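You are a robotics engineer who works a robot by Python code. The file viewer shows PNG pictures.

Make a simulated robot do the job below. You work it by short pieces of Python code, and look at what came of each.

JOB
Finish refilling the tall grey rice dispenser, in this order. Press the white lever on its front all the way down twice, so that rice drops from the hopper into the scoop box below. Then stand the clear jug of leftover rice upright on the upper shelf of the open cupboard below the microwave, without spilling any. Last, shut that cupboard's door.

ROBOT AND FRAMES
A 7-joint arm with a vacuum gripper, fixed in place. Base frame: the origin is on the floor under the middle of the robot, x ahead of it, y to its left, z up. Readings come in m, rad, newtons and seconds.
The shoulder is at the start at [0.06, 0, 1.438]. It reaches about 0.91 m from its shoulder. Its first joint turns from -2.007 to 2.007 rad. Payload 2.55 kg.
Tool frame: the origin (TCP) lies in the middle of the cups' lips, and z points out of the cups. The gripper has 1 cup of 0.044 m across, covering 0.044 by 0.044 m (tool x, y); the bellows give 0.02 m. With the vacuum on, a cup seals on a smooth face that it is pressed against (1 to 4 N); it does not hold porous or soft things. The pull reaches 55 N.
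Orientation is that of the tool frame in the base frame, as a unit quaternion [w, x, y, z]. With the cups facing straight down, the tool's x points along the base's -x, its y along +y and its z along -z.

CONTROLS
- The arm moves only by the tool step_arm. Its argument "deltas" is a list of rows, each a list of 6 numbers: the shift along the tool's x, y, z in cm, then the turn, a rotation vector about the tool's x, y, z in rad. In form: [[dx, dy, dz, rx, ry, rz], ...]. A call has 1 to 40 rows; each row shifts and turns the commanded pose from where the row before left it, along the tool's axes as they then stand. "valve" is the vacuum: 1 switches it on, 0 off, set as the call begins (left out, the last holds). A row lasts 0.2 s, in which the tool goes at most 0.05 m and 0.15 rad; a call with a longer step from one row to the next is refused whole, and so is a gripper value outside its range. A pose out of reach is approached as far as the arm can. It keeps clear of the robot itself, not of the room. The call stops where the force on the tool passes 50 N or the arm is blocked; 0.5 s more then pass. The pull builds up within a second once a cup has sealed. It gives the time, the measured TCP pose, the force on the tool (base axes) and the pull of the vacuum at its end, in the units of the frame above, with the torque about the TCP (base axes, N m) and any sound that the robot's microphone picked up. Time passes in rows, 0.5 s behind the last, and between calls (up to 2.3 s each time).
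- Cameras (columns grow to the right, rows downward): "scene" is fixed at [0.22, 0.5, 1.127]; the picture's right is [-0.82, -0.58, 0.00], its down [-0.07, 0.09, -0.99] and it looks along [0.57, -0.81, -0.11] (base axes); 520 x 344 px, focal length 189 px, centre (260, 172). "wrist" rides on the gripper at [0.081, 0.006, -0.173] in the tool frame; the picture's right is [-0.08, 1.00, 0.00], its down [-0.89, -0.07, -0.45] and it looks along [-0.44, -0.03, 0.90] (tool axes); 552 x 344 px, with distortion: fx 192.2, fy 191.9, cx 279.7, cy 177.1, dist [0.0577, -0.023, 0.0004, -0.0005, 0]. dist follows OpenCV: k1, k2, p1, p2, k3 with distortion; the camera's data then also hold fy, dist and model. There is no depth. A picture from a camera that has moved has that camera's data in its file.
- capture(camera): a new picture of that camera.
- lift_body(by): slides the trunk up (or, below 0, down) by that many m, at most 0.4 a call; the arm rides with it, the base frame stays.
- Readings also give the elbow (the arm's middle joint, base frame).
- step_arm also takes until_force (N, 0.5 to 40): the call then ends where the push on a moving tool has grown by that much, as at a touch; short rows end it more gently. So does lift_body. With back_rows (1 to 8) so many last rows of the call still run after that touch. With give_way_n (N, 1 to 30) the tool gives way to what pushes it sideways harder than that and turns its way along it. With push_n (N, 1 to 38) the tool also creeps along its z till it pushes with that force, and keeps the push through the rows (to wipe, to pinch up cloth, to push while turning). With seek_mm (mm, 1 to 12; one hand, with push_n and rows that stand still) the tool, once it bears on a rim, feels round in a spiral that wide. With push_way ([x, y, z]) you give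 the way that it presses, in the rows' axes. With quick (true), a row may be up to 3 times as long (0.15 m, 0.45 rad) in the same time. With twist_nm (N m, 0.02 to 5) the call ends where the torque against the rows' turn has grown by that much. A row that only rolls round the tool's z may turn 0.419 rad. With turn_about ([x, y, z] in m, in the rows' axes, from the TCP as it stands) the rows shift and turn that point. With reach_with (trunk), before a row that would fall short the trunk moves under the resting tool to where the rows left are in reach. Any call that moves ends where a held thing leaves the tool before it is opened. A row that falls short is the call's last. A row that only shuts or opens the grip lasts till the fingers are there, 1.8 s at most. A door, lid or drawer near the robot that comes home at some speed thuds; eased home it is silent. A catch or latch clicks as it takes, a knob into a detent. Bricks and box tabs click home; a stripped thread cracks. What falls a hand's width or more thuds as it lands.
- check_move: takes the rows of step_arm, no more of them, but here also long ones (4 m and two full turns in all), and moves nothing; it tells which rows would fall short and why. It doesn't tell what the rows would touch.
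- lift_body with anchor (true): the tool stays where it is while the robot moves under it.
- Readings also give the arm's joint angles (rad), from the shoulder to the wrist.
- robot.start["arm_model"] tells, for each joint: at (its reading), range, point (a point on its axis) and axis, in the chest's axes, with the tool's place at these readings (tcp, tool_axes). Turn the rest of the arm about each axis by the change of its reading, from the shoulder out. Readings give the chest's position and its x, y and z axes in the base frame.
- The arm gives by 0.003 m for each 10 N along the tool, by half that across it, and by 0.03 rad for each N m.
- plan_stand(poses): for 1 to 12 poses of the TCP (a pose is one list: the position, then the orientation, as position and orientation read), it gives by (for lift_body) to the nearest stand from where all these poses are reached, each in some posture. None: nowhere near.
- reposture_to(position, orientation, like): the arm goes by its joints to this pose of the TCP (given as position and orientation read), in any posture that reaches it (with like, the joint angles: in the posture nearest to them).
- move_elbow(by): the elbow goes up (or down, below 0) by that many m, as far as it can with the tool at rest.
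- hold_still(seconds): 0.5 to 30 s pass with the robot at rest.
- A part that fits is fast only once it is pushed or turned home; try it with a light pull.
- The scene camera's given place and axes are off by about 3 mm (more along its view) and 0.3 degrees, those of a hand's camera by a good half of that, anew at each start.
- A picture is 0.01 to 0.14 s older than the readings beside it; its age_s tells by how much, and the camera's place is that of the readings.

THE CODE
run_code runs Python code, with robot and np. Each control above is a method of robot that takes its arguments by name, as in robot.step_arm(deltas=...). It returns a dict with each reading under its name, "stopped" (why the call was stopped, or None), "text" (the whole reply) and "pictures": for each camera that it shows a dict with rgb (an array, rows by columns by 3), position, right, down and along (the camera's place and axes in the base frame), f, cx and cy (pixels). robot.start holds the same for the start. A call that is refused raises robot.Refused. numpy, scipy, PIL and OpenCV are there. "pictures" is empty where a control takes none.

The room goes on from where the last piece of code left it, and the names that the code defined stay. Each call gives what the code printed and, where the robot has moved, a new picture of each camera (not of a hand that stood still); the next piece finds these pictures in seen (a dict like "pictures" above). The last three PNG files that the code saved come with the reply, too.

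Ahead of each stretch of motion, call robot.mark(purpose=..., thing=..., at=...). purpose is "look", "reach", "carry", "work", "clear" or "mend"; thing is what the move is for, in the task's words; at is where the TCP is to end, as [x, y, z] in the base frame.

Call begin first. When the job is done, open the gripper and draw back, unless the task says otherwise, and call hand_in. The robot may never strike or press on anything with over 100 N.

Request:
begin()

```text
The code runs in /workdir/runs/start0.
clock: 0.0
position: [0.3171, -0.0679, 1.3291]
orientation: [0.0, 0.001, 1.0, -0.001]
contact_force: [0.0, 0.8, 1.0]
moment: [-0.01, 0.0, 0.01]
pull: 0.1
joint angles: [0.262, -0.094, -0.112, 2.393, 0.0, 0.955, -0.26]
elbow: [0.0504, 0.0031, 1.7533]
trunk travel left (down, up): [-0.99, 0.0]
chest position: [0.0, 0.0006, 1.437]
chest axes: [[1.0, 0.0, 0.0001], [0.0, 1.0, -0.0009], [-0.0001, 0.0009, 1.0]]
at 0 s; pictures: scene, wrist
```

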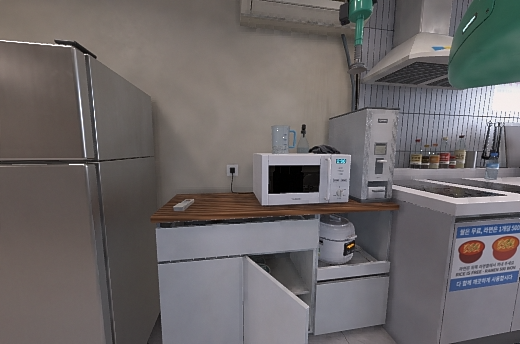

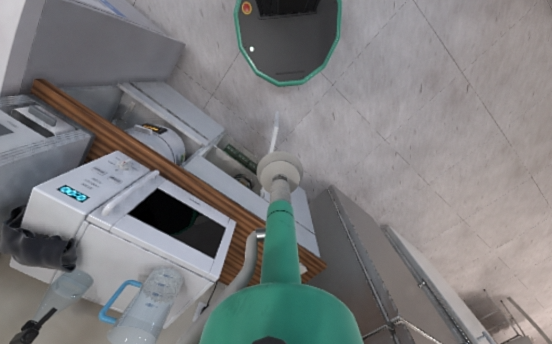

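```python
import cv2, json
from PIL import Image
S=robot.start
for k,v in S.items():
    if k not in('pictures',): print(k,v)
for c,p in S['pictures'].items():
    print(c,{k:v for k,v in p.items() if k!='rgb'})
def up(p,name,box=None,s=3):
    im=p['rgb'] if isinstance(p,dict) else p
    if box: im=im[box[1]:box[3],box[0]:box[2]]
    Image.fromarray(cv2.resize(im,None,fx=s,fy=s,interpolation=cv2.INTER_CUBIC)).save(name)
up(S['pictures']['scene'],'s.png',s=3)
up(S['pictures']['wrist'],'w.png',s=3)
up(S['pictures']['scene'],'s2.png',(230,90,430,344),s=5)
```

```text
stopped None
text clock: 0.0
position: [0.3171, -0.0679, 1.3291]
orientation: [0.0, 0.001, 1.0, -0.001]
contact_force: [0.0, 0.8, 1.0]
moment: [-0.01, 0.0, 0.01]
pull: 0.1
joint angles: [0.262, -0.094, -0.112, 2.393, 0.0, 0.955, -0.26]
elbow: [0.0504, 0.0031, 1.7533]
trunk travel left (down, up): [-0.99, 0.0]
chest position: [0.0, 0.0006, 1.437]
chest axes: [[1.0, 0.0, 0.0001], [0.0, 1.0, -0.0009], [-0.0001, 0.0009, 1.0]]
clock 0.0
position [0.3171, -0.0679, 1.3291]
orientation [0.0, 0.001, 1.0, -0.001]
contact_force [0.0, 0.8, 1.0]
moment [-0.01, 0.0, 0.01]
pull 0.1
joint angles [0.262, -0.094, -0.112, 2.393, 0.0, 0.955, -0.26]
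elbow [0.0504, 0.0031, 1.7533]
trunk travel left (down, up) [-0.99, 0.0]
chest position [0.0, 0.0006, 1.437]
chest axes [[1.0, 0.0, 0.0001], [0.0, 1.0, -0.0009], [-0.0001, 0.0009, 1.0]]
arm_model {'at': [0.26093, -0.0939, -0.11153, 2.3925, -0.00035, 0.9547, -0.26075], 'range': [[-1.95477, 1.95477], [-0.31416, 2.70526], [-0.45379, 1.65806], [0.03491, 2.56563], [-2.86234, 2.86234], [-2.00713, 0.95993], [-3.00197, 3.00197]], 'point': [[0.0602, -0.0012, -0.0998], [0.0602, -0.0013, 0.0002], [0.046, 0.0023, 0.1564], [0.0489, 0.0014, 0.3173], [0.1486, -0.0252, 0.2879], [0.3182, -0.0704, 0.1635], [0.3181, -0.0703, 0.0935]], 'axis': [[-0.0001, 0.0009, -1.0], [0.258, 0.9661, 0.0008], [0.258, 0.9661, 0.0008], [0.258, 0.9661, 0.0008], [0.7884, -0.2101, -0.5783], [0.2579, 0.9662, 0.0006], [-0.0003, 0.0007, -1.0]], 'slides': [False, False, False, False, False, False, False], 'tcp': [0.3181, -0.0702, -0.1095], 'tool_axes': [[-1.0, 0.0, 0.0003], [0.0, 1.0, 0.0007], [-0.0003, 0.0007, -1.0]]}
scene {'position': array([0.22 , 0.5  , 1.127]), 'right': array([-0.8165, -0.5774,  0.    ]), 'down': array([-0.0655,  0.0926, -0.9935]), 'along': array([ 0.5736, -0.8112, -0.1135]), 'f': 189.1, 'cx': 260.0, 'cy': 172.0, 'age_s': 0.112}
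wrist {'position': array([ 0.2366, -0.0604,  1.4999]), 'right': array([ 7.900e-02,  9.969e-01, -2.000e-04]), 'down': array([ 0.8919, -0.0707,  0.4465]), 'along': array([ 0.4452, -0.0355, -0.8948]), 'f': 192.2, 'cx': 279.7, 'cy': 177.1, 'fy': 191.9, 'dist': array([ 0.0577, -0.023 ,  0.0004, -0.0005,  0.    ]), 'model': 'radial', 'age_s': 0.035}
at 0 s; pictures: s.png, w.png, s2.png
```

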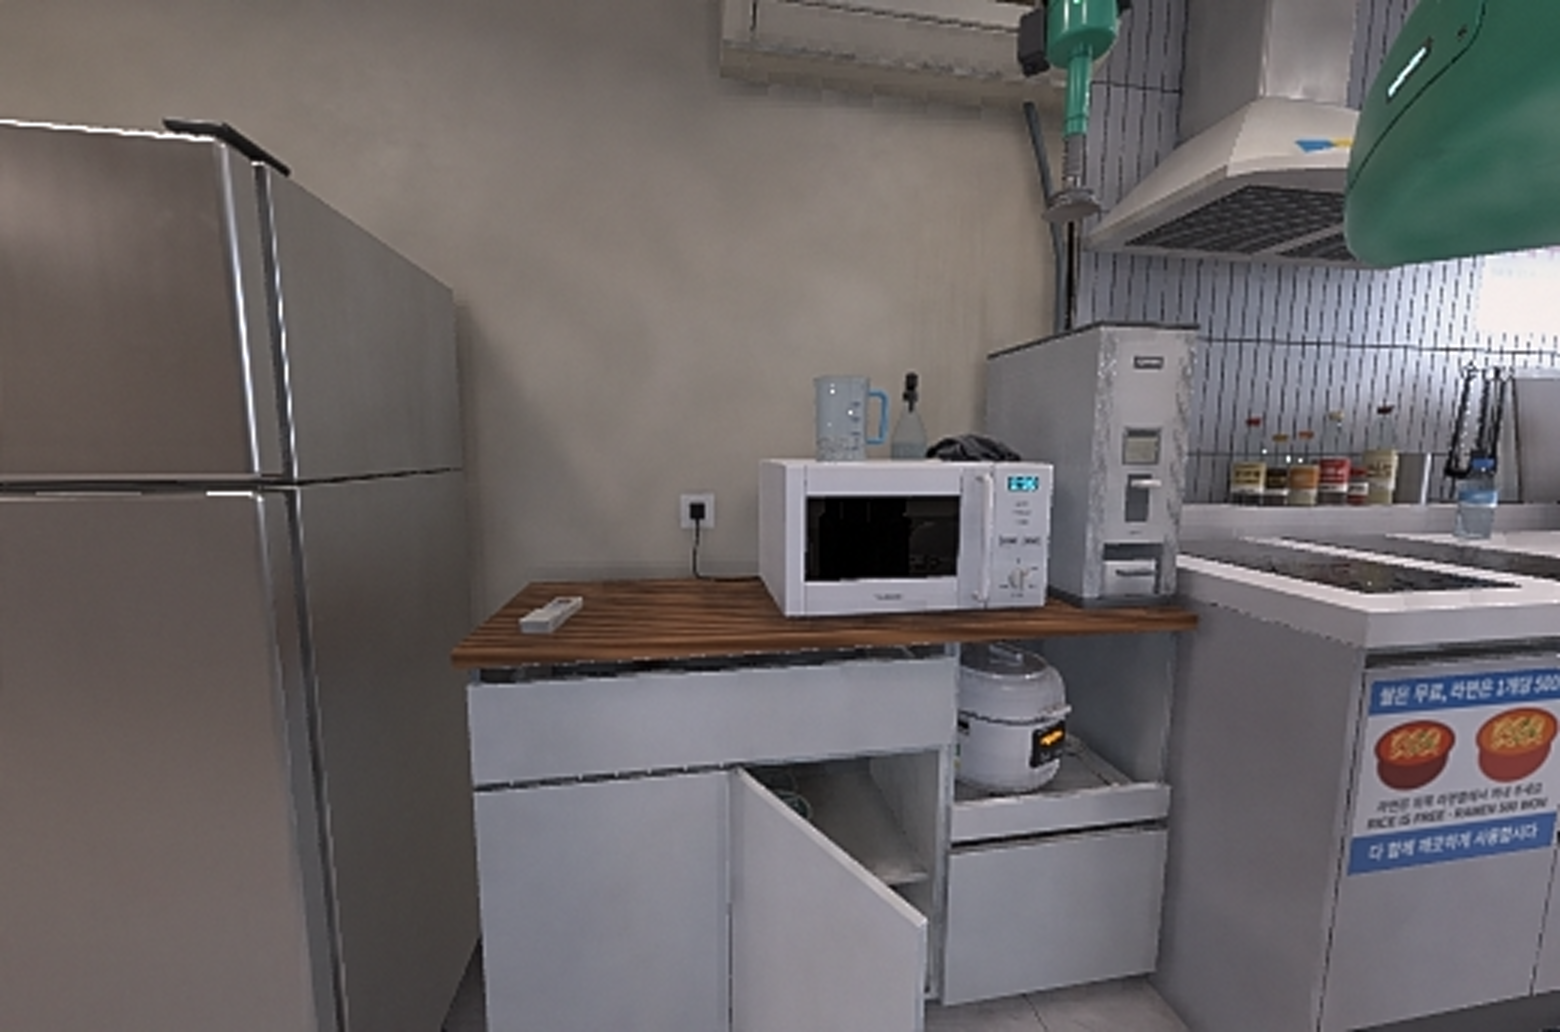

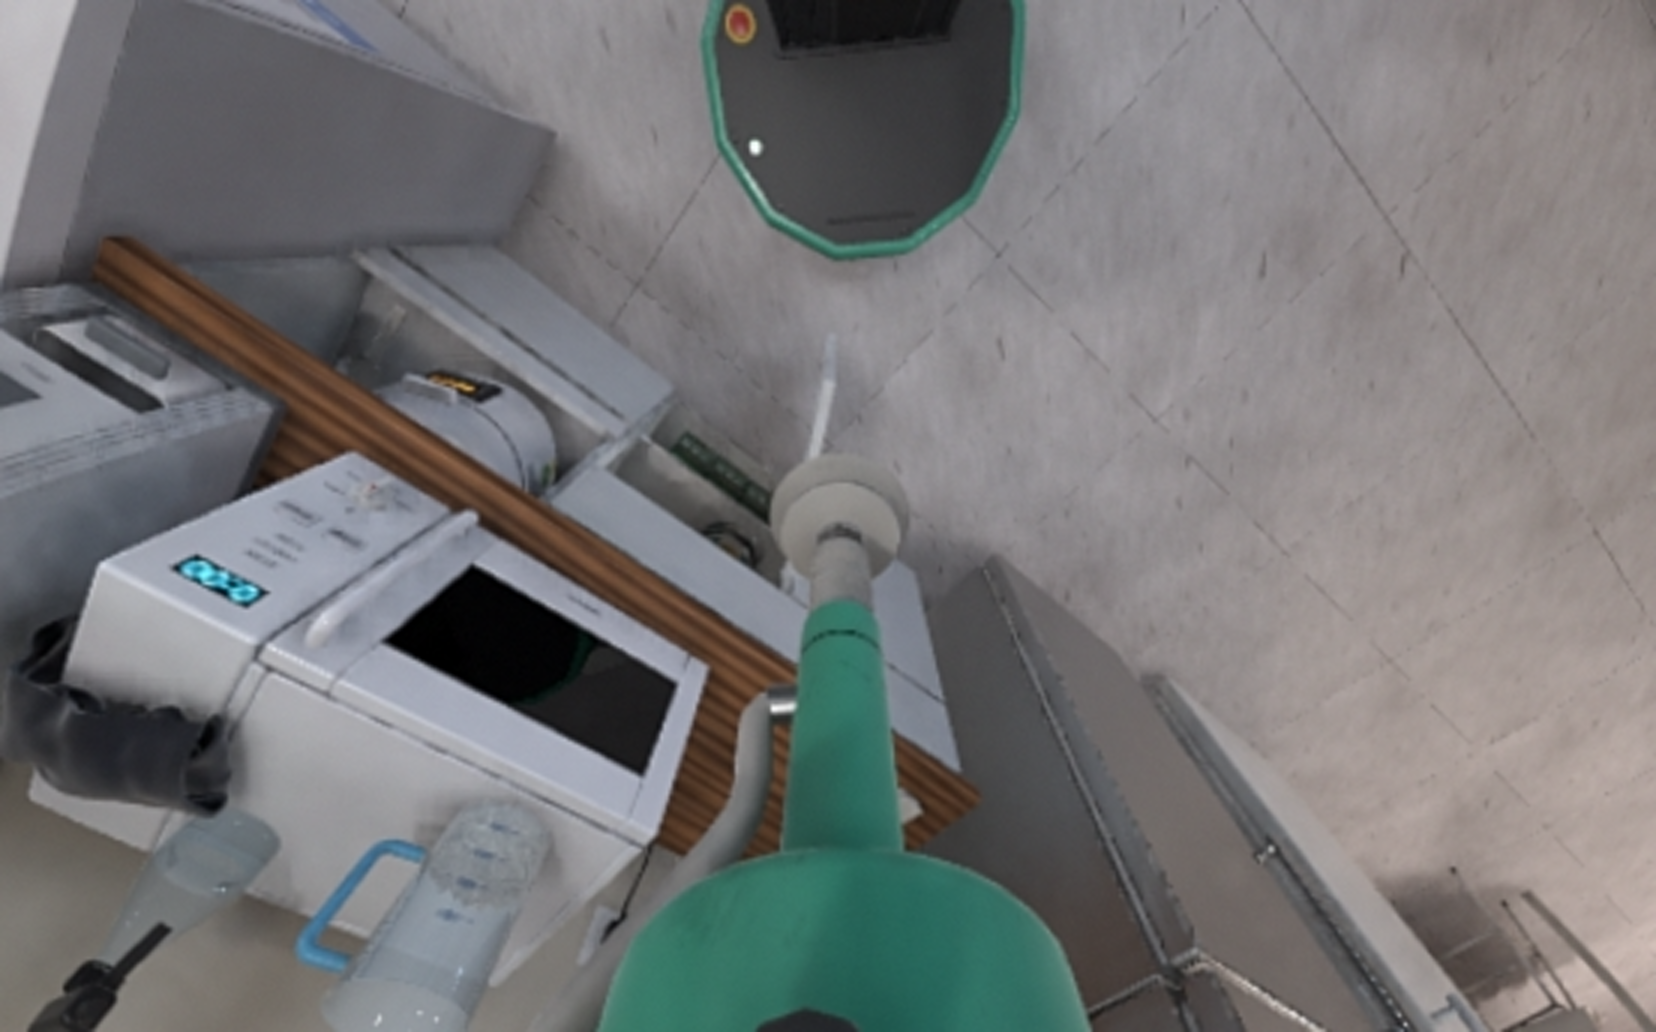

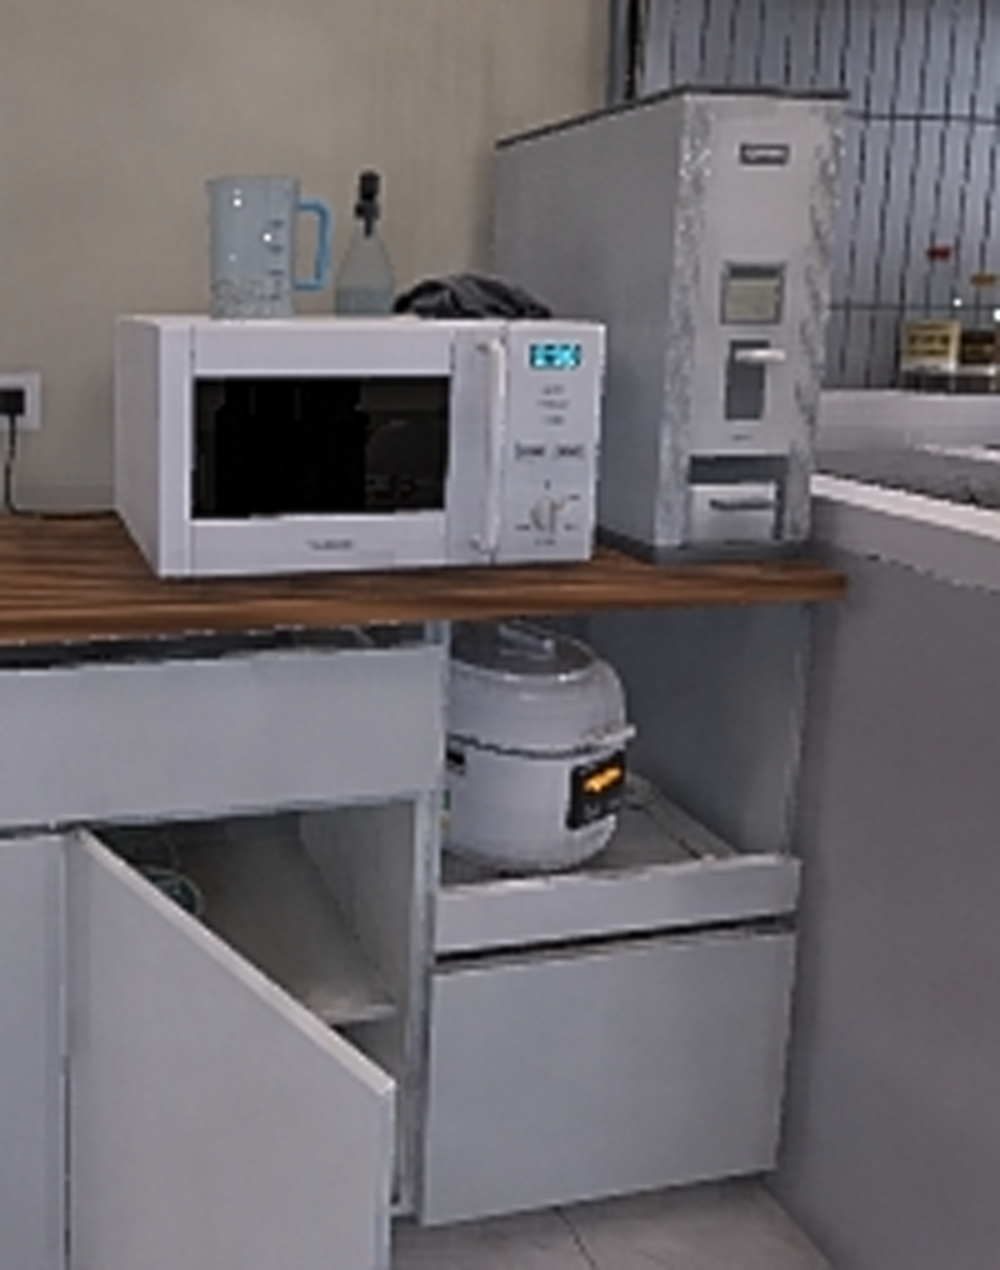

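```python
from scipy.spatial.transform import Rotation as Rot, Slerp
np.set_printoptions(precision=4,suppress=True)
def cap(cam,n=4):
    ps=[robot.capture(camera=cam)['pictures'][cam] for _ in range(n)]
    p=dict(ps[-1]); p['rgb']=np.mean([q['rgb'].astype(float) for q in ps],0).round().astype(np.uint8); return p
def KD(p):
    return np.array([[p['f'],0,p['cx']],[0,p.get('fy',p['f']),p['cy']],[0,0,1.]]), np.array(p.get('dist',np.zeros(5)),float)
def RM(p): return np.array([p['right'],p['down'],p['along']]).T
def ray(p,uv):
    K,D=KD(p)
    x=cv2.undistortPointsIter(np.array([[uv]],float),K,D,None,None,(3,100,1e-9))[0,0]
    d=RM(p)@np.array([x[0],x[1],1]); return np.array(p['position']),d/np.linalg.norm(d)
def proj(p,X):
    K,D=KD(p); X=np.atleast_2d(X)
    Xc=(X-p['position'])@RM(p)
    return cv2.projectPoints(Xc,np.zeros(3),np.zeros(3),K,D)[0][:,0]
def tri(*obs):
    A=np.zeros((3,3));b=np.zeros(3);rs=[ray(p,uv) for p,uv in obs]
    for o,d in rs:
        M=np.eye(3)-np.outer(d,d);A+=M;b+=M@o
    X=np.linalg.solve(A,b)
    return X,[round(float(np.linalg.norm(np.cross(X-o,d))),4) for o,d in rs]
def onplane(p,uv,n,c):
    o,d=ray(p,uv); n=np.array(n,float); return o+d*(c-o@n)/(d@n)
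def grid(p,name,box,s=8,step=10,pts=None,gain=1.0):
    im=p['rgb'][box[1]:box[3],box[0]:box[2]]
    im=np.clip(im.astype(float)*gain,0,255).astype(np.uint8)
    im=cv2.resize(im,None,fx=s,fy=s,interpolation=cv2.INTER_CUBIC).copy()
    for u in range((box[0]//step+1)*step,box[2],step):
        x=int((u-box[0])*s); cv2.line(im,(x,0),(x,10),(255,255,0),1); cv2.putText(im,str(u),(x-12,22),0,0.4,(255,255,0),1)
        for v in range((box[1]//step+1)*step,box[3],step):
            cv2.circle(im,(x,int((v-box[1])*s)),1,(255,255,0),-1)
    for v in range((box[1]//step+1)*step,box[3],step):
        y=int((v-box[1])*s); cv2.line(im,(0,y),(10,y),(255,255,0),1); cv2.putText(im,str(v),(12,y+4),0,0.4,(255,255,0),1)
    if pts is not None:
        for u,v in proj(p,np.array(pts,float)):
            if abs(u)<2000 and abs(v)<2000: cv2.circle(im,(int((u-box[0])*s),int((v-box[1])*s)),2,(255,0,0),-1)
    Image.fromarray(im).save(name)
s0=cap('scene',6); w0=cap('wrist',6)
P={'mw_tr':((1054,463),(103,563)),'mw_br':((1045,605),(352,452)),'mw_tl':((786,464),(652,840)),'mw_bl':((786,616),(708,665)),
'ctr_R':((1198,614),(97,270)),'ctr_L':((452,655),(978,798)),'disp':((1023,484),(220,581)),'knob':((1020,578),(368,495)),
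'door_tip':((925,922),(829,378)),'jug_handle_top':((884,395),(305,950)),'jug_handle_bot':((882,441),(385,847)),'scoop_handle_L':((1117,572),(165,372)),'scoop_handle_R':((1155,571),(92,322)),'drawerR_top':((955,657),(545,505))}
for k,(a,b) in P.items():
    print(k,*tri((s0,np.array(a)/3),(w0,np.array(b)/3)))
grid(s0,'a.png',(340,100,420,215),s=10)
grid(s0,'b.png',(255,115,345,165),s=14)
grid(w0,'c.png',(0,230,220,344),s=7)
```

```text
mw_tr [ 0.4131 -0.633   1.1061] [0.0019, 0.0019]
mw_br [ 0.4165 -0.6456  0.8377] [0.001, 0.001]
mw_tl [ 0.7685 -0.2935  1.1053] [0.0002, 0.0002]
mw_bl [ 0.7647 -0.2905  0.8416] [0.0014, 0.0014]
ctr_R [ 0.192  -0.8456  0.8127] [0.0154, 0.0154]
ctr_L [1.1005 0.1088 0.8188] [0.0034, 0.0034]
disp [ 0.4563 -0.6013  1.0677] [0.0007, 0.0007]
knob [ 0.4527 -0.6023  0.8928] [0.0004, 0.0004]
door_tip [ 0.4275 -0.0908  0.5811] [0.003, 0.003]
jug_handle_top [ 0.6914 -0.5055  1.2336] [0.0016, 0.0016]
jug_handle_bot [ 0.6939 -0.5058  1.1473] [0.0017, 0.0017]
scoop_handle_L [ 0.3075 -0.7365  0.8985] [0.0011, 0.0011]
scoop_handle_R [ 0.2522 -0.7788  0.9003] [0.0024, 0.0024]
drawerR_top [ 0.5339 -0.4944  0.756 ] [0.0004, 0.0004]
at 0 s; pictures: a.png, b.png, c.png
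```

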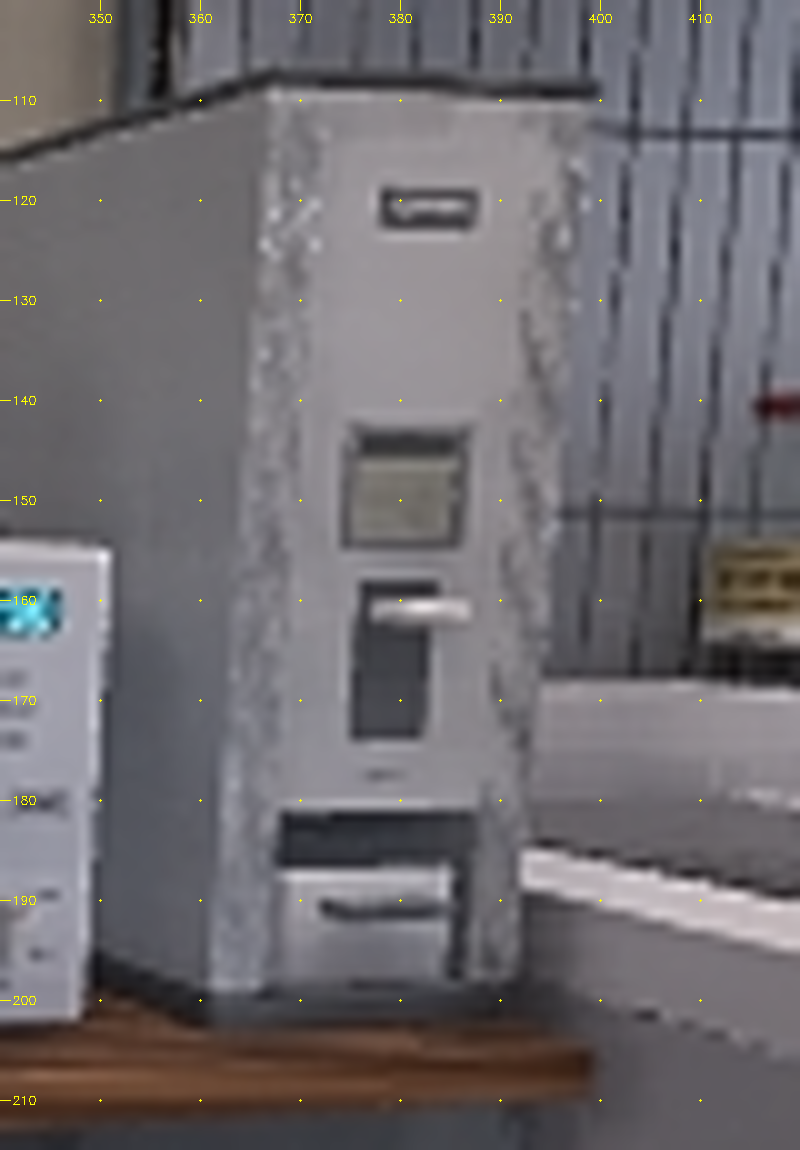

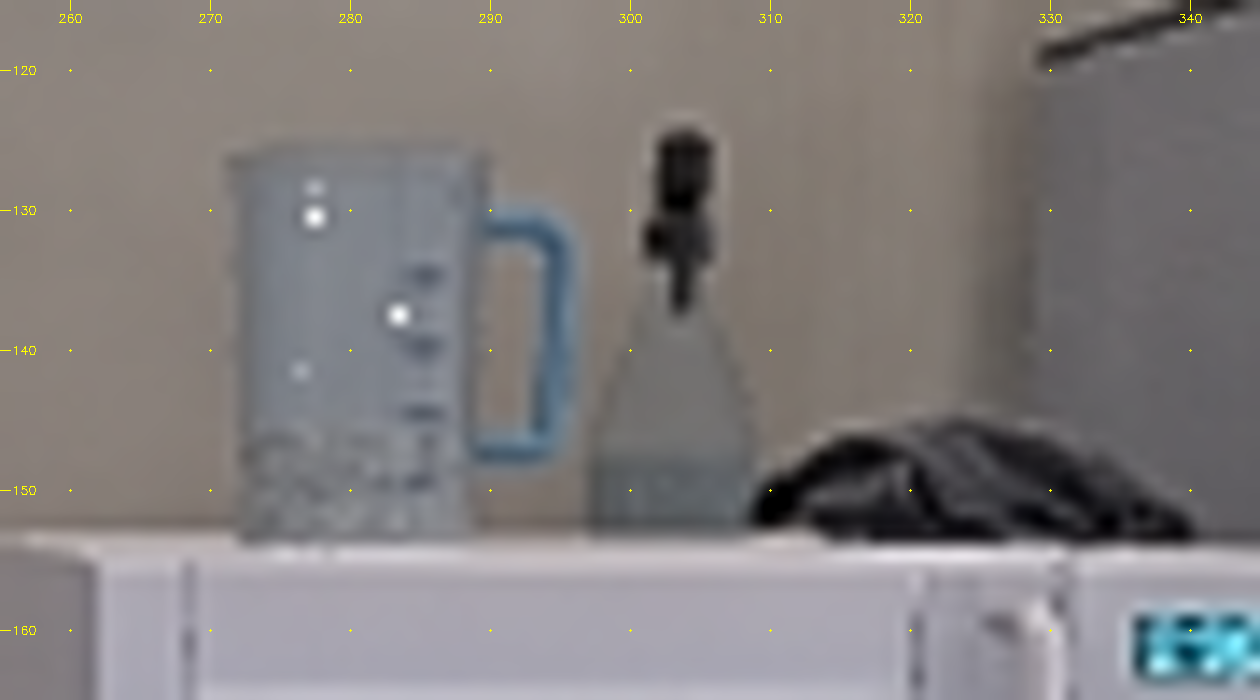

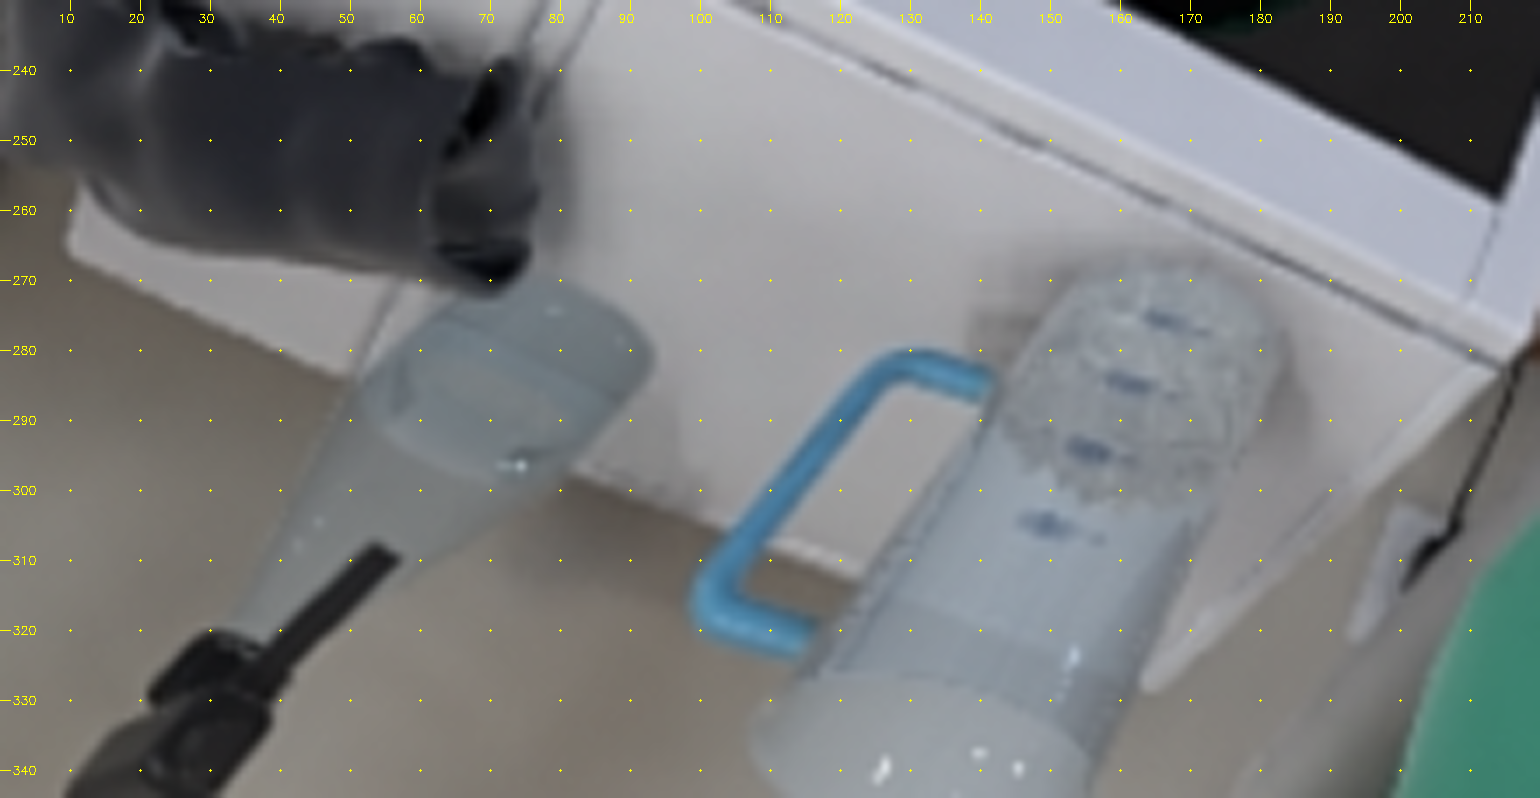

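```python
grid(s0,'a.png',(230,235,340,344),s=11,gain=1.4)
grid(w0,'b.png',(170,100,300,220),s=10,gain=1.2)
grid(w0,'c.png',(0,70,130,180),s=10,gain=1.2)
for uv in [(452,657),(800,633),(1198,614)]:
    print(onplane(s0,np.array(uv)/3,(0,0,1),0.825))
for uv in [(104,240),(500,480),(978,790)]:
    print(onplane(w0,np.array(uv)/3,(0,0,1),0.80))
for uv in [(944,1005),(1155,973)]:
    print(onplane(s0,np.array(uv)/3,(0,0,1),0.0))
```

```text
[1.0825 0.1193 0.825 ]
[ 0.7239 -0.2706  0.825 ]
[ 0.1783 -0.7929  0.825 ]
[ 0.1796 -0.8349  0.8   ]
[ 0.4774 -0.5141  0.8   ]
[1.0998 0.1106 0.8   ]
[ 0.5466 -0.5438  0.    ]
[ 0.1967 -0.8791  0.    ]
at 0 s; pictures: a.png, b.png, c.png
```

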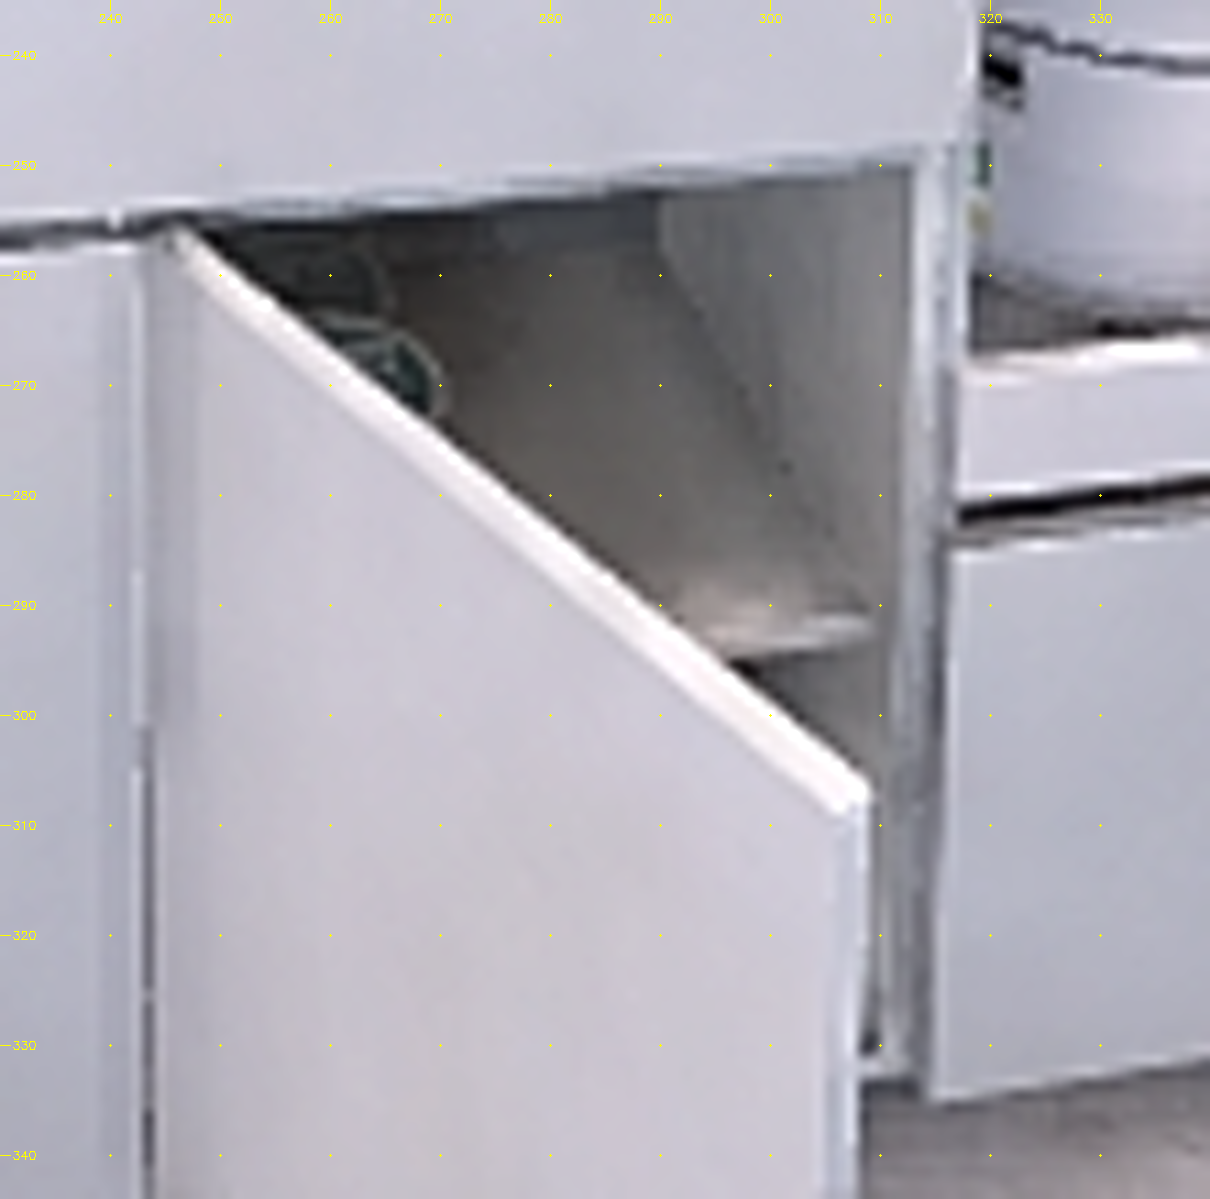

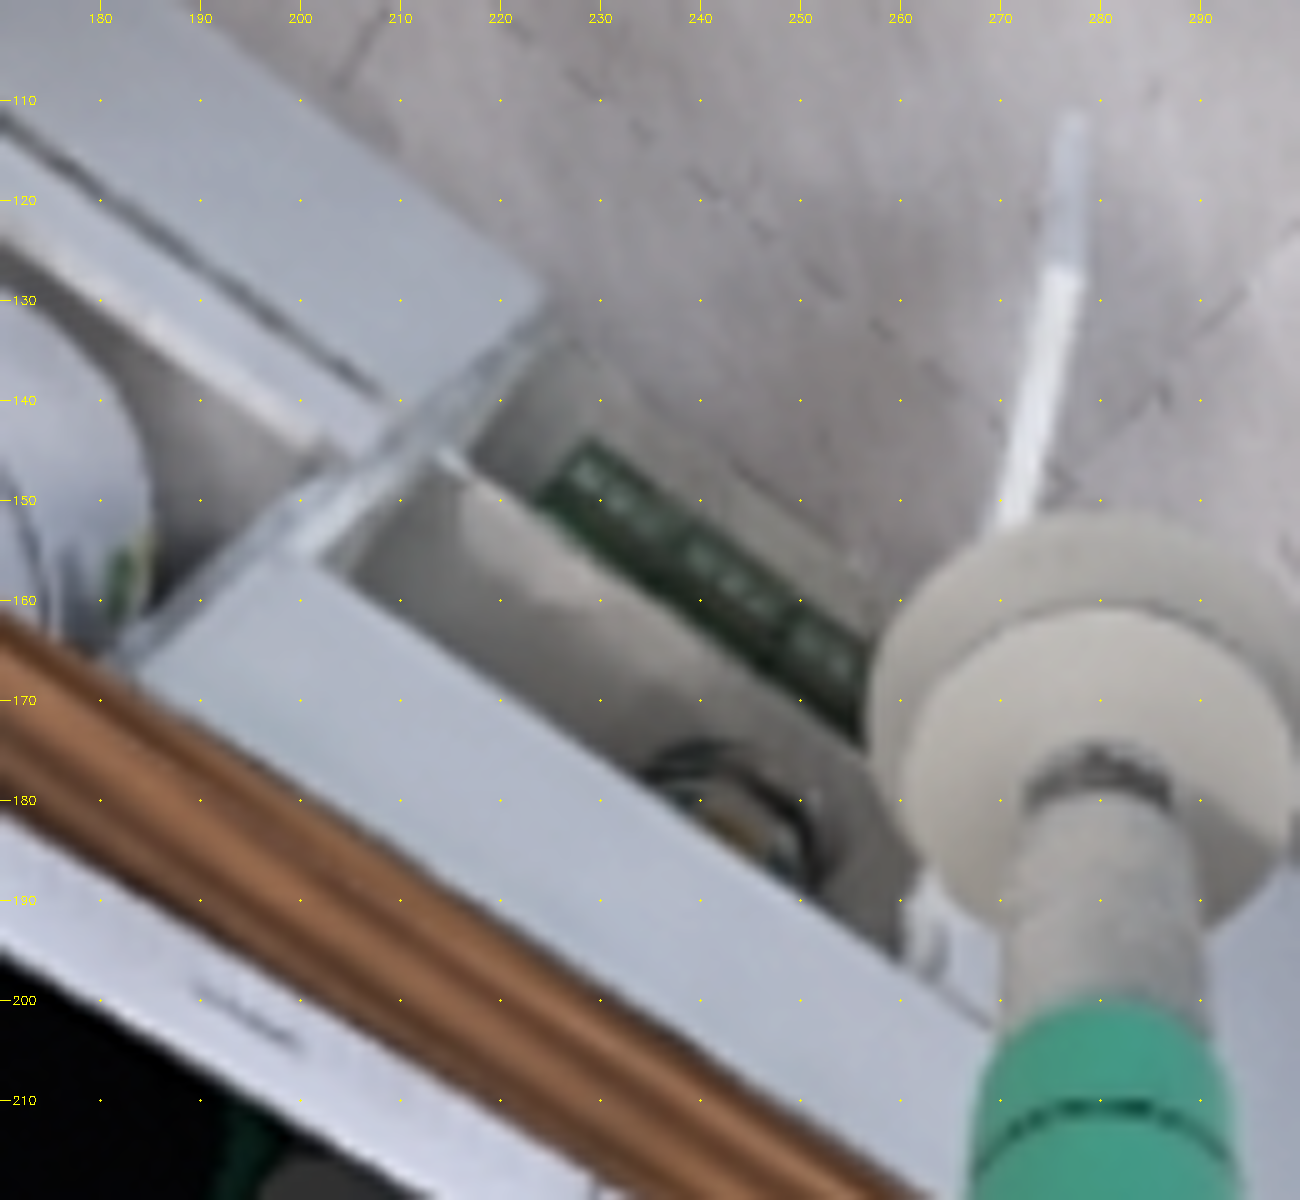

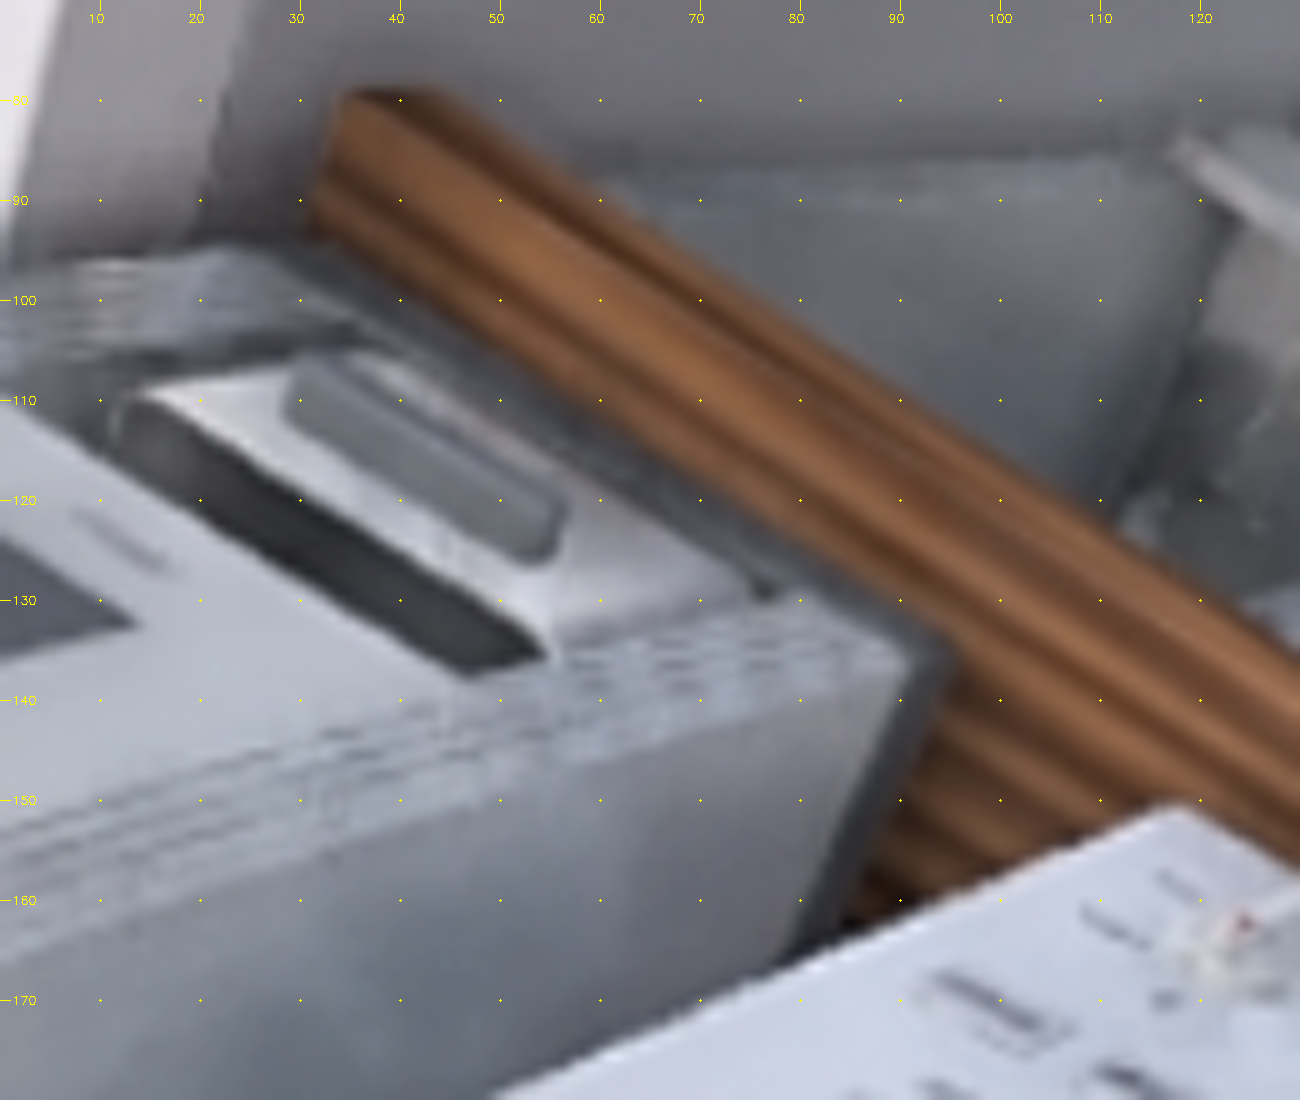

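```python
ang=np.radians(-45.0)
N=np.array([np.cos(ang),np.sin(ang),0]); U=np.array([N[1],-N[0],0]); Z=np.array([0,0,1.])
def F(X): X=np.array(X); return np.array([X@U,X@N,X[2]])
def B(a,b,z): return a*U+b*N+z*Z
P2={'ctrR_top':((399.5,204.6),(34.5,79)),'ctrR_bot':((399,209.7),(43.5,79)),
'slot_BL':((375,174),(14,132.5)),'open_TL':((368,181.3),(46.5,138)),'scoop_TL':((367.8,186.6),(55,135.5)),'scoop_TR':((385.2,186.3),(13.5,109)),
'disp_BL':((360.8,199.3),(90.5,135.5)),
'drawer_BR':((317.8,247.8),(198,155)),'shelf_FR':((309.3,290.7),(213.3,145.5)),'door_tip':((307.8,308),(276.3,127)),'hinge':((245.5,256.2),(263.5,196)),
'lowdrawer_BL':((314.3,334.7),(224.7,129.5)),'lowdrawer_TL':((316.3,285),(209,138.5)),'glass':((262,269),(242,182))}
for k,(a,b) in P.items():
    X,e=tri((s0,np.array(a)/3),(w0,np.array(b)/3)); print(k,F(X),e)
print()
for k,(a,b) in P2.items():
    X,e=tri((s0,a),(w0,b)); print(k,F(X),e,X)
```

```text
mw_tr [0.1555 0.7397 1.1061] [0.0019, 0.0019]
mw_br [0.162  0.751  0.8377] [0.001, 0.001]
mw_tl [-0.3359  0.7509  1.1053] [0.0002, 0.0002]
mw_bl [-0.3353  0.7461  0.8416] [0.0014, 0.0014]
ctr_R [0.4621 0.7337 0.8127] [0.0154, 0.0154]
ctr_L [-0.8551  0.7013  0.8188] [0.0034, 0.0034]
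disp [0.1026 0.7478 1.0677] [0.0007, 0.0007]
knob [0.1058 0.746  0.8928] [0.0004, 0.0004]
door_tip [-0.238   0.3665  0.5811] [0.003, 0.003]
jug_handle_top [-0.1315  0.8463  1.2336] [0.0016, 0.0016]
jug_handle_bot [-0.133   0.8483  1.1473] [0.0017, 0.0017]
scoop_handle_L [0.3033 0.7382 0.8985] [0.0011, 0.0011]
scoop_handle_R [0.3724 0.729  0.9003] [0.0024, 0.0024]
drawerR_top [-0.0279  0.7272  0.756 ] [0.0004, 0.0004]

ctrR_top [0.447  0.6985 0.8215] [0.0008, 0.0008] [ 0.1778 -0.81    0.8215]
ctrR_bot [0.4497 0.7016 0.7906] [0.0009, 0.0009] [ 0.1781 -0.814   0.7906]
slot_BL [0.3158 0.7461 0.9935] [0.002, 0.002] [ 0.3043 -0.7509  0.9935]
open_TL [0.2747 0.7464 0.9525] [0.0017, 0.0017] [ 0.3335 -0.722   0.9525]
scoop_TL [0.2808 0.7531 0.9205] [0.0019, 0.0019] [ 0.3339 -0.7311  0.9205]
scoop_TR [0.3955 0.7519 0.9185] [0.001, 0.001] [ 0.252  -0.8113  0.9185]
disp_BL [0.2407 0.7477 0.8483] [0.0013, 0.0013] [ 0.3585 -0.699   0.8483]
drawer_BR [-0.0308  0.7206  0.5955] [0.0019, 0.0019] [ 0.5314 -0.4878  0.5955]
shelf_FR [-0.0445  0.7706  0.3002] [0.002, 0.002] [ 0.5764 -0.5134  0.3002]
door_tip [-0.2401  0.3699  0.5767] [0.0013, 0.0013] [ 0.4314 -0.0918  0.5767]
hinge [-0.4273  0.7021  0.5948] [0.002, 0.002] [ 0.7986 -0.1943  0.5948]
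lowdrawer_BL [-0.0267  0.7241  0.0553] [0.0021, 0.0021] [ 0.5309 -0.4932  0.0553]
lowdrawer_TL [-0.0139  0.7272  0.3611] [0.0111, 0.0111] [ 0.524  -0.5043  0.3611]
glass [-0.3186  0.7914  0.4505] [0.0101, 0.0101] [ 0.7849 -0.3343  0.4505]
at 0 s; pictures: none, as the robot has not moved
```

```python
for k,uv in {'slotTL':(376,158),'slotTR':(384,158.2),'slotBL':(375,174),'slotBR':(382.6,174),'levL':(377,161),'top':(366.5,108),'topR':(399.5,109.5)}.items():
    print(k,F(onplane(s0,uv,N,0.747)))
for b in (0.73,0.72,0.71,0.70): print(b,F(onplane(s0,(387,161),N,b)),F(onplane(s0,(384,159.9),N,b)),F(onplane(s0,(384,162.1),N,b)))
# jug marks
for a,b in [((285.3,134.6),(149.5,305)),((285,139.7),(155.3,294.5)),((285,144.5),(161,285)),((284.6,149.4),(166.3,275.7))]:
    X,e=tri((s0,a),(w0,b)); print('mark',F(X),e)
for uv in [(272,153.5),(288.7,153.5),(271.3,126),(290,126)]: print(F(onplane(s0,uv,s0['along']*[1,1,0],(B(-0.215,0.85,0))@(s0['along']*[1,1,0]))))
print('shelf back',F(onplane(s0,(290,257.5),U,-0.045)), F(onplane(s0,(309.3,290.7),U,-0.045)))
AM=S['arm_model']
def fk(q,chest):
    T=np.eye(4); pts=[]
    for i in range(7):
        p=np.array(AM['point'][i]);ax=np.array(AM['axis'][i]);ax/=np.linalg.norm(ax)
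        pts.append((T@np.r_[p,1])[:3]+chest)
        R=Rot.from_rotvec(ax*(q[i]-AM['at'][i])).as_matrix()
        M=np.eye(4);M[:3,:3]=R;M[:3,3]=p-R@p;T=T@M
    return (T@np.r_[AM['tcp'],1])[:3]+chest,T[:3,:3]@np.array(AM['tool_axes']).T,np.array(pts)
print(fk(S['joint angles'],np.array(S['chest position'])))
grid(s0,'a.png',(320,0,400,90),s=10,pts=[S['position'],w0['position']])
```

```text
slotTL [0.3186 0.747  1.0843]
slotTR [0.3704 0.747  1.0828]
slotBL [0.3193 0.747  0.9931]
slotBR [0.3689 0.747  0.9921]
levL [0.3263 0.747  1.0673]
top [0.2388 0.747  1.3553]
topR [0.4465 0.747  1.3548]
0.73 [0.3752 0.73   1.0677] [0.3553 0.73   1.0741] [0.3564 0.73   1.0617]
0.72 [0.3656 0.72   1.0684] [0.346  0.72   1.0746] [0.3471 0.72   1.0624]
0.71 [0.3561 0.71   1.069 ] [0.3367 0.71   1.0752] [0.3377 0.71   1.0631]
0.7 [0.3466 0.7    1.0696] [0.3274 0.7    1.0758] [0.3284 0.7    1.0638]
mark [-0.2039  0.785   1.2102] [0.0003, 0.0003]
mark [-0.2038  0.7885  1.1835] [0.0005, 0.0005]
mark [-0.2038  0.7882  1.1583] [0.0002, 0.0002]
mark [-0.2043  0.7892  1.1316] [0.0013, 0.0013]
[-0.2586  0.8575  1.1094]
[-0.1648  0.8414  1.1094]
[-0.2636  0.8583  1.2629]
[-0.1603  0.8406  1.2629]
shelf back [-0.045   1.1278  0.2998] [-0.045   0.7741  0.2985]
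(array([ 0.3179, -0.0698,  1.3275]), array([[-1.    ,  0.002 , -0.0004],
       [ 0.002 ,  1.    ,  0.001 ],
       [ 0.0005,  0.001 , -1.    ]]), array([[ 0.0602, -0.0006,  1.3372],
       [ 0.0602, -0.0007,  1.4372],
       [ 0.046 ,  0.0029,  1.5934],
       [ 0.0488,  0.002 ,  1.7543],
       [ 0.1485, -0.0247,  1.7249],
       [ 0.318 , -0.0701,  1.6005],
       [ 0.3179, -0.0699,  1.5305]]))
at 0 s; pictures: a.png
```

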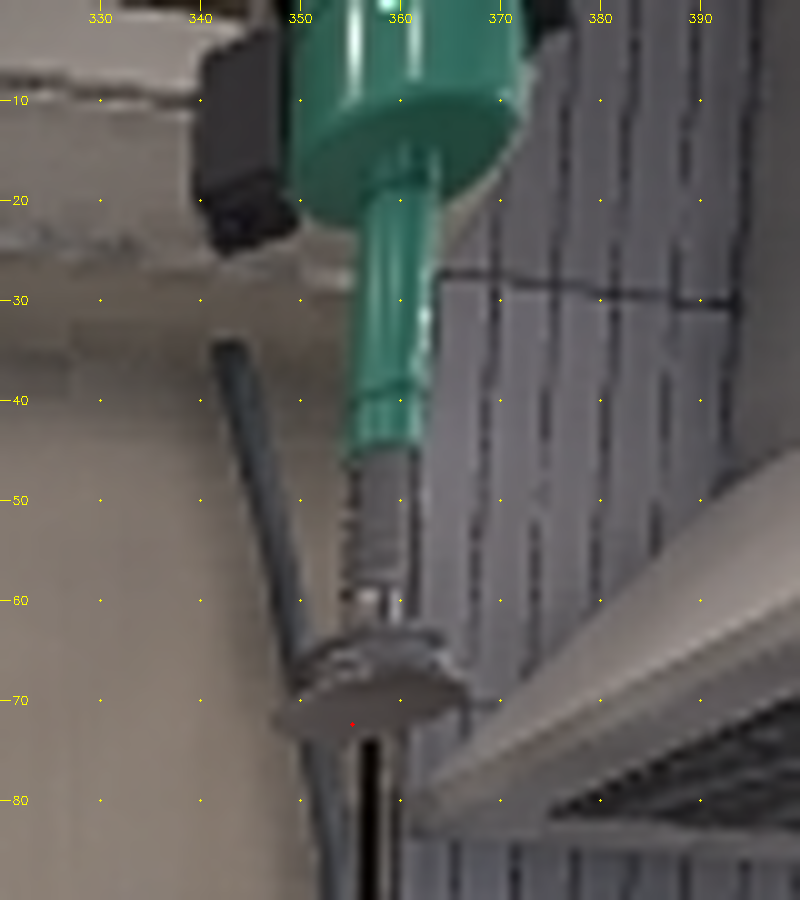

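```python
from scipy.optimize import least_squares
from scipy.interpolate import PchipInterpolator, CubicSpline
def q2R(q): return Rot.from_quat([q[1],q[2],q[3],q[0]]).as_matrix()
def R2q(R): q=Rot.from_matrix(R).as_quat(); return [float(q[3]),float(q[0]),float(q[1]),float(q[2])]
def ori(az,pitch,roll=0):
    az,p=np.radians(az),np.radians(pitch)
    z=np.array([np.cos(az)*np.cos(p),np.sin(az)*np.cos(p),-np.sin(p)]); y=np.array([-np.sin(az),np.cos(az),0]); x=np.cross(y,z)
    return np.array([x,y,z]).T@Rot.from_rotvec([0,0,np.radians(roll)]).as_matrix()
def apr(R):
    z=R[:,2];az=np.degrees(np.arctan2(z[1],z[0]));p=np.degrees(np.arcsin(-z[2]))
    return np.array([az,p,np.degrees(Rot.from_matrix(ori(az,p).T@R).as_rotvec()[2])])
def rows_from(p0,R0,poses):
    rows=[]
    for p,R in poses:
        rows.append([*map(float,R0.T@(p-p0)*100),*map(float,Rot.from_matrix(R0.T@R).as_rotvec())]); p0,R0=p,R
    return rows
def timed(fun,v=0.04,w=0.12,ramp=3):
    ss=np.linspace(0,1,401); ps=[fun(s) for s in ss]
    c=np.r_[0,np.cumsum([max(np.linalg.norm(ps[i+1][0]-ps[i][0])/v,Rot.from_matrix(ps[i][1].T@ps[i+1][1]).magnitude()/w,1e-9) for i in range(400)])]
    n=1
    while True:
        sp=np.array([min(1,(i+1)/(ramp+1),(n-i)/(ramp+1)) for i in range(n)])
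        if sp.sum()>=c[-1]: break
        n+=1
    return [fun(np.interp(x,c,ss)) for x in np.cumsum(sp)/sp.sum()*c[-1]]
def line(p0,R0,p1,R1):
    rv=Rot.from_matrix(R0.T@R1).as_rotvec()
    return lambda s:(p0+(p1-p0)*s,R0@Rot.from_rotvec(rv*s).as_matrix())
LO,HI=np.array(AM['range']).T
def ik(p,R,q0,chest):
    def f(q):
        pp,RR,_=fk(q,chest); return np.r_[(pp-p)*10,Rot.from_matrix(R.T@RR).as_rotvec()*3,(q-q0)*0.03]
    r=least_squares(f,np.clip(q0,LO+1e-4,HI-1e-4),bounds=(LO,HI)); return r.x,np.linalg.norm(r.fun[:6])
last=S
def cur(): return np.array(last['position']),q2R(last['orientation'])
def show(r):
    global last
    last=r; print(r['text']); print('F',F(r['position']),'apr',apr(q2R(r['orientation'])),'force F',F(r['contact_force']),'stopped',r['stopped'])
Rl=ori(-50,12)
print(robot.plan_stand(poses=[[*map(float,B(0.343,0.73,z)),*R2q(Rl)] for z in (1.12,1.01)])['text'])
SH=np.array([0.06,0,0])
def sm(x): x=np.clip(x,0,1); return x*x*(3-2*x)
def approach(p0,R0,p1):
    r0=np.hypot(*(p0-SH)[:2]);a0=np.degrees(np.arctan2(p0[1],p0[0]-0.06))
    w1=p1-0.273*Rl[:,2]; w0_=p0-0.273*R0[:,2]
    r1=np.hypot(*(w1-SH)[:2]);a1=np.degrees(np.arctan2(w1[1],w1[0]-0.06))
    roll0=np.degrees(Rot.from_matrix(ori(a0,90).T@R0).as_rotvec()[2])
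    def fun(s):
        a=a0+(a1-a0)*s**1.5; r=r0+(r1-r0)*s
        k=1-(1-s)**1.7
        w=SH+np.array([r*np.cos(np.radians(a)),r*np.sin(np.radians(a)),w0_[2]+(w1[2]-w0_[2])*k])
        x=np.clip((s-0.55)/0.45,0,1)
        R=ori(a+(-50-a1)*x**1.4,90+(12-90)*k,roll0*(1-k))
        return w+0.273*R[:,2],R
    return fun
p0,R0=cur(); dz=np.array([0,0,-0.15])
pre=B(0.34,0.62,1.125)
poses=timed(approach(p0+dz,R0,pre))
q=np.array(S['joint angles']);ch=np.array(S['chest position'])+dz
for p,R in poses+[(B(0.343,0.73,1.11),Rl),(B(0.343,0.73,1.01),Rl)]:
    q,e=ik(p,R,q,ch); print(F(p),q,round(e,3))
```

```text
by: -0.3
[-0.1802  0.2799  1.1744] [ 0.2566 -0.0885 -0.1073  2.3942 -0.0012  0.919  -0.248 ] 0.0
[-0.1874  0.296   1.1655] [ 0.2629 -0.064  -0.0932  2.3904 -0.0015  0.8362 -0.2388] 0.0
[-0.1965  0.3213  1.1533] [ 0.2777 -0.0253 -0.0716  2.3816 -0.0019  0.7121 -0.2249] 0.0
[-0.2052  0.357   1.139 ] [ 0.3052  0.0298 -0.0426  2.3641 -0.0028  0.5479 -0.2059] 0.0
[-0.2092  0.3943  1.1272] [ 0.3404  0.088  -0.014   2.3402 -0.0041  0.3874 -0.1864] 0.0
[-0.2077  0.4326  1.1181] [ 0.3825  0.1481  0.0132  2.3104 -0.0071  0.2336 -0.1656] 0.0
[-0.2002  0.4707  1.1114] [ 0.4305  0.2084  0.0386  2.2755 -0.0177  0.0896 -0.1377] 0.0
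[-0.1866  0.5074  1.1069] [ 0.4832  0.2691  0.0582  2.2387  0.0286 -0.0426 -0.1676] 0.001
[-0.1673  0.5416  1.1043] [ 0.5385  0.3261  0.0773  2.1981  0.0105 -0.1612 -0.1338] 0.0
[-0.143   0.5726  1.1031] [ 0.5964  0.3801  0.093   2.1567  0.0058 -0.2662 -0.1149] 0.0
[-0.1145  0.5998  1.1031] [ 0.6554  0.4308  0.1056  2.1153  0.004  -0.3582 -0.1   ] 0.0
[-0.0827  0.623   1.1039] [ 0.7149  0.478   0.1155  2.0744  0.003  -0.4383 -0.0871] 0.0
[-0.0483  0.6422  1.1051] [ 0.7745  0.5219  0.123   2.0345  0.0024 -0.5077 -0.0757] 0.0
[-0.012   0.6576  1.1068] [ 0.8349  0.5633  0.1284  1.9952 -0.0029 -0.5685 -0.0628] 0.0
[0.0247 0.6717 1.1089] [ 0.9056  0.6088  0.1321  1.9507 -0.0565 -0.6299 -0.0258] 0.0
[0.0625 0.6826 1.1114] [ 0.9829  0.6551  0.1331  1.9042 -0.1331 -0.6874  0.0202] 0.0
[0.1012 0.6897 1.114 ] [ 1.0649  0.701   0.1312  1.8572 -0.2232 -0.7402  0.0708] 0.0
[0.1404 0.6922 1.1166] [ 1.1505  0.7455  0.1264  1.8105 -0.3229 -0.7882  0.1245] 0.0
[0.1797 0.6899 1.119 ] [ 1.2387  0.7882  0.1189  1.7647 -0.4294 -0.8321  0.1809] 0.0
[0.2183 0.6825 1.1211] [ 1.3284  0.8283  0.1093  1.7205 -0.5408 -0.8724  0.2393] 0.0
[0.2557 0.6703 1.1228] [ 1.4188  0.8656  0.0978  1.6783 -0.6552 -0.91    0.299 ] 0.0
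[0.2913 0.6534 1.1241] [ 1.5088  0.8996  0.085   1.6382 -0.7712 -0.9456  0.3593] 0.0
[0.3164 0.6378 1.1247] [ 1.5758  0.9226  0.0747  1.6098 -0.8587 -0.971   0.4043] 0.0
[0.3323 0.6262 1.125 ] [ 1.6199  0.9367  0.0675  1.5918 -0.9172 -0.9871  0.4342] 0.0
[0.34  0.62  1.125] [ 1.6419  0.9432  0.0639  1.5831 -0.9466 -0.9947  0.4491] 0.0
[0.343 0.73  1.11 ] [ 1.4951  1.2309 -0.0512  1.1787 -0.9394 -0.7846  0.6209] 0.001
[0.343 0.73  1.01 ] [ 1.4951  1.5147 -0.0559  0.9476 -0.9023 -0.8137  0.5676] 0.0
at 0 s; pictures: scene, wrist
```

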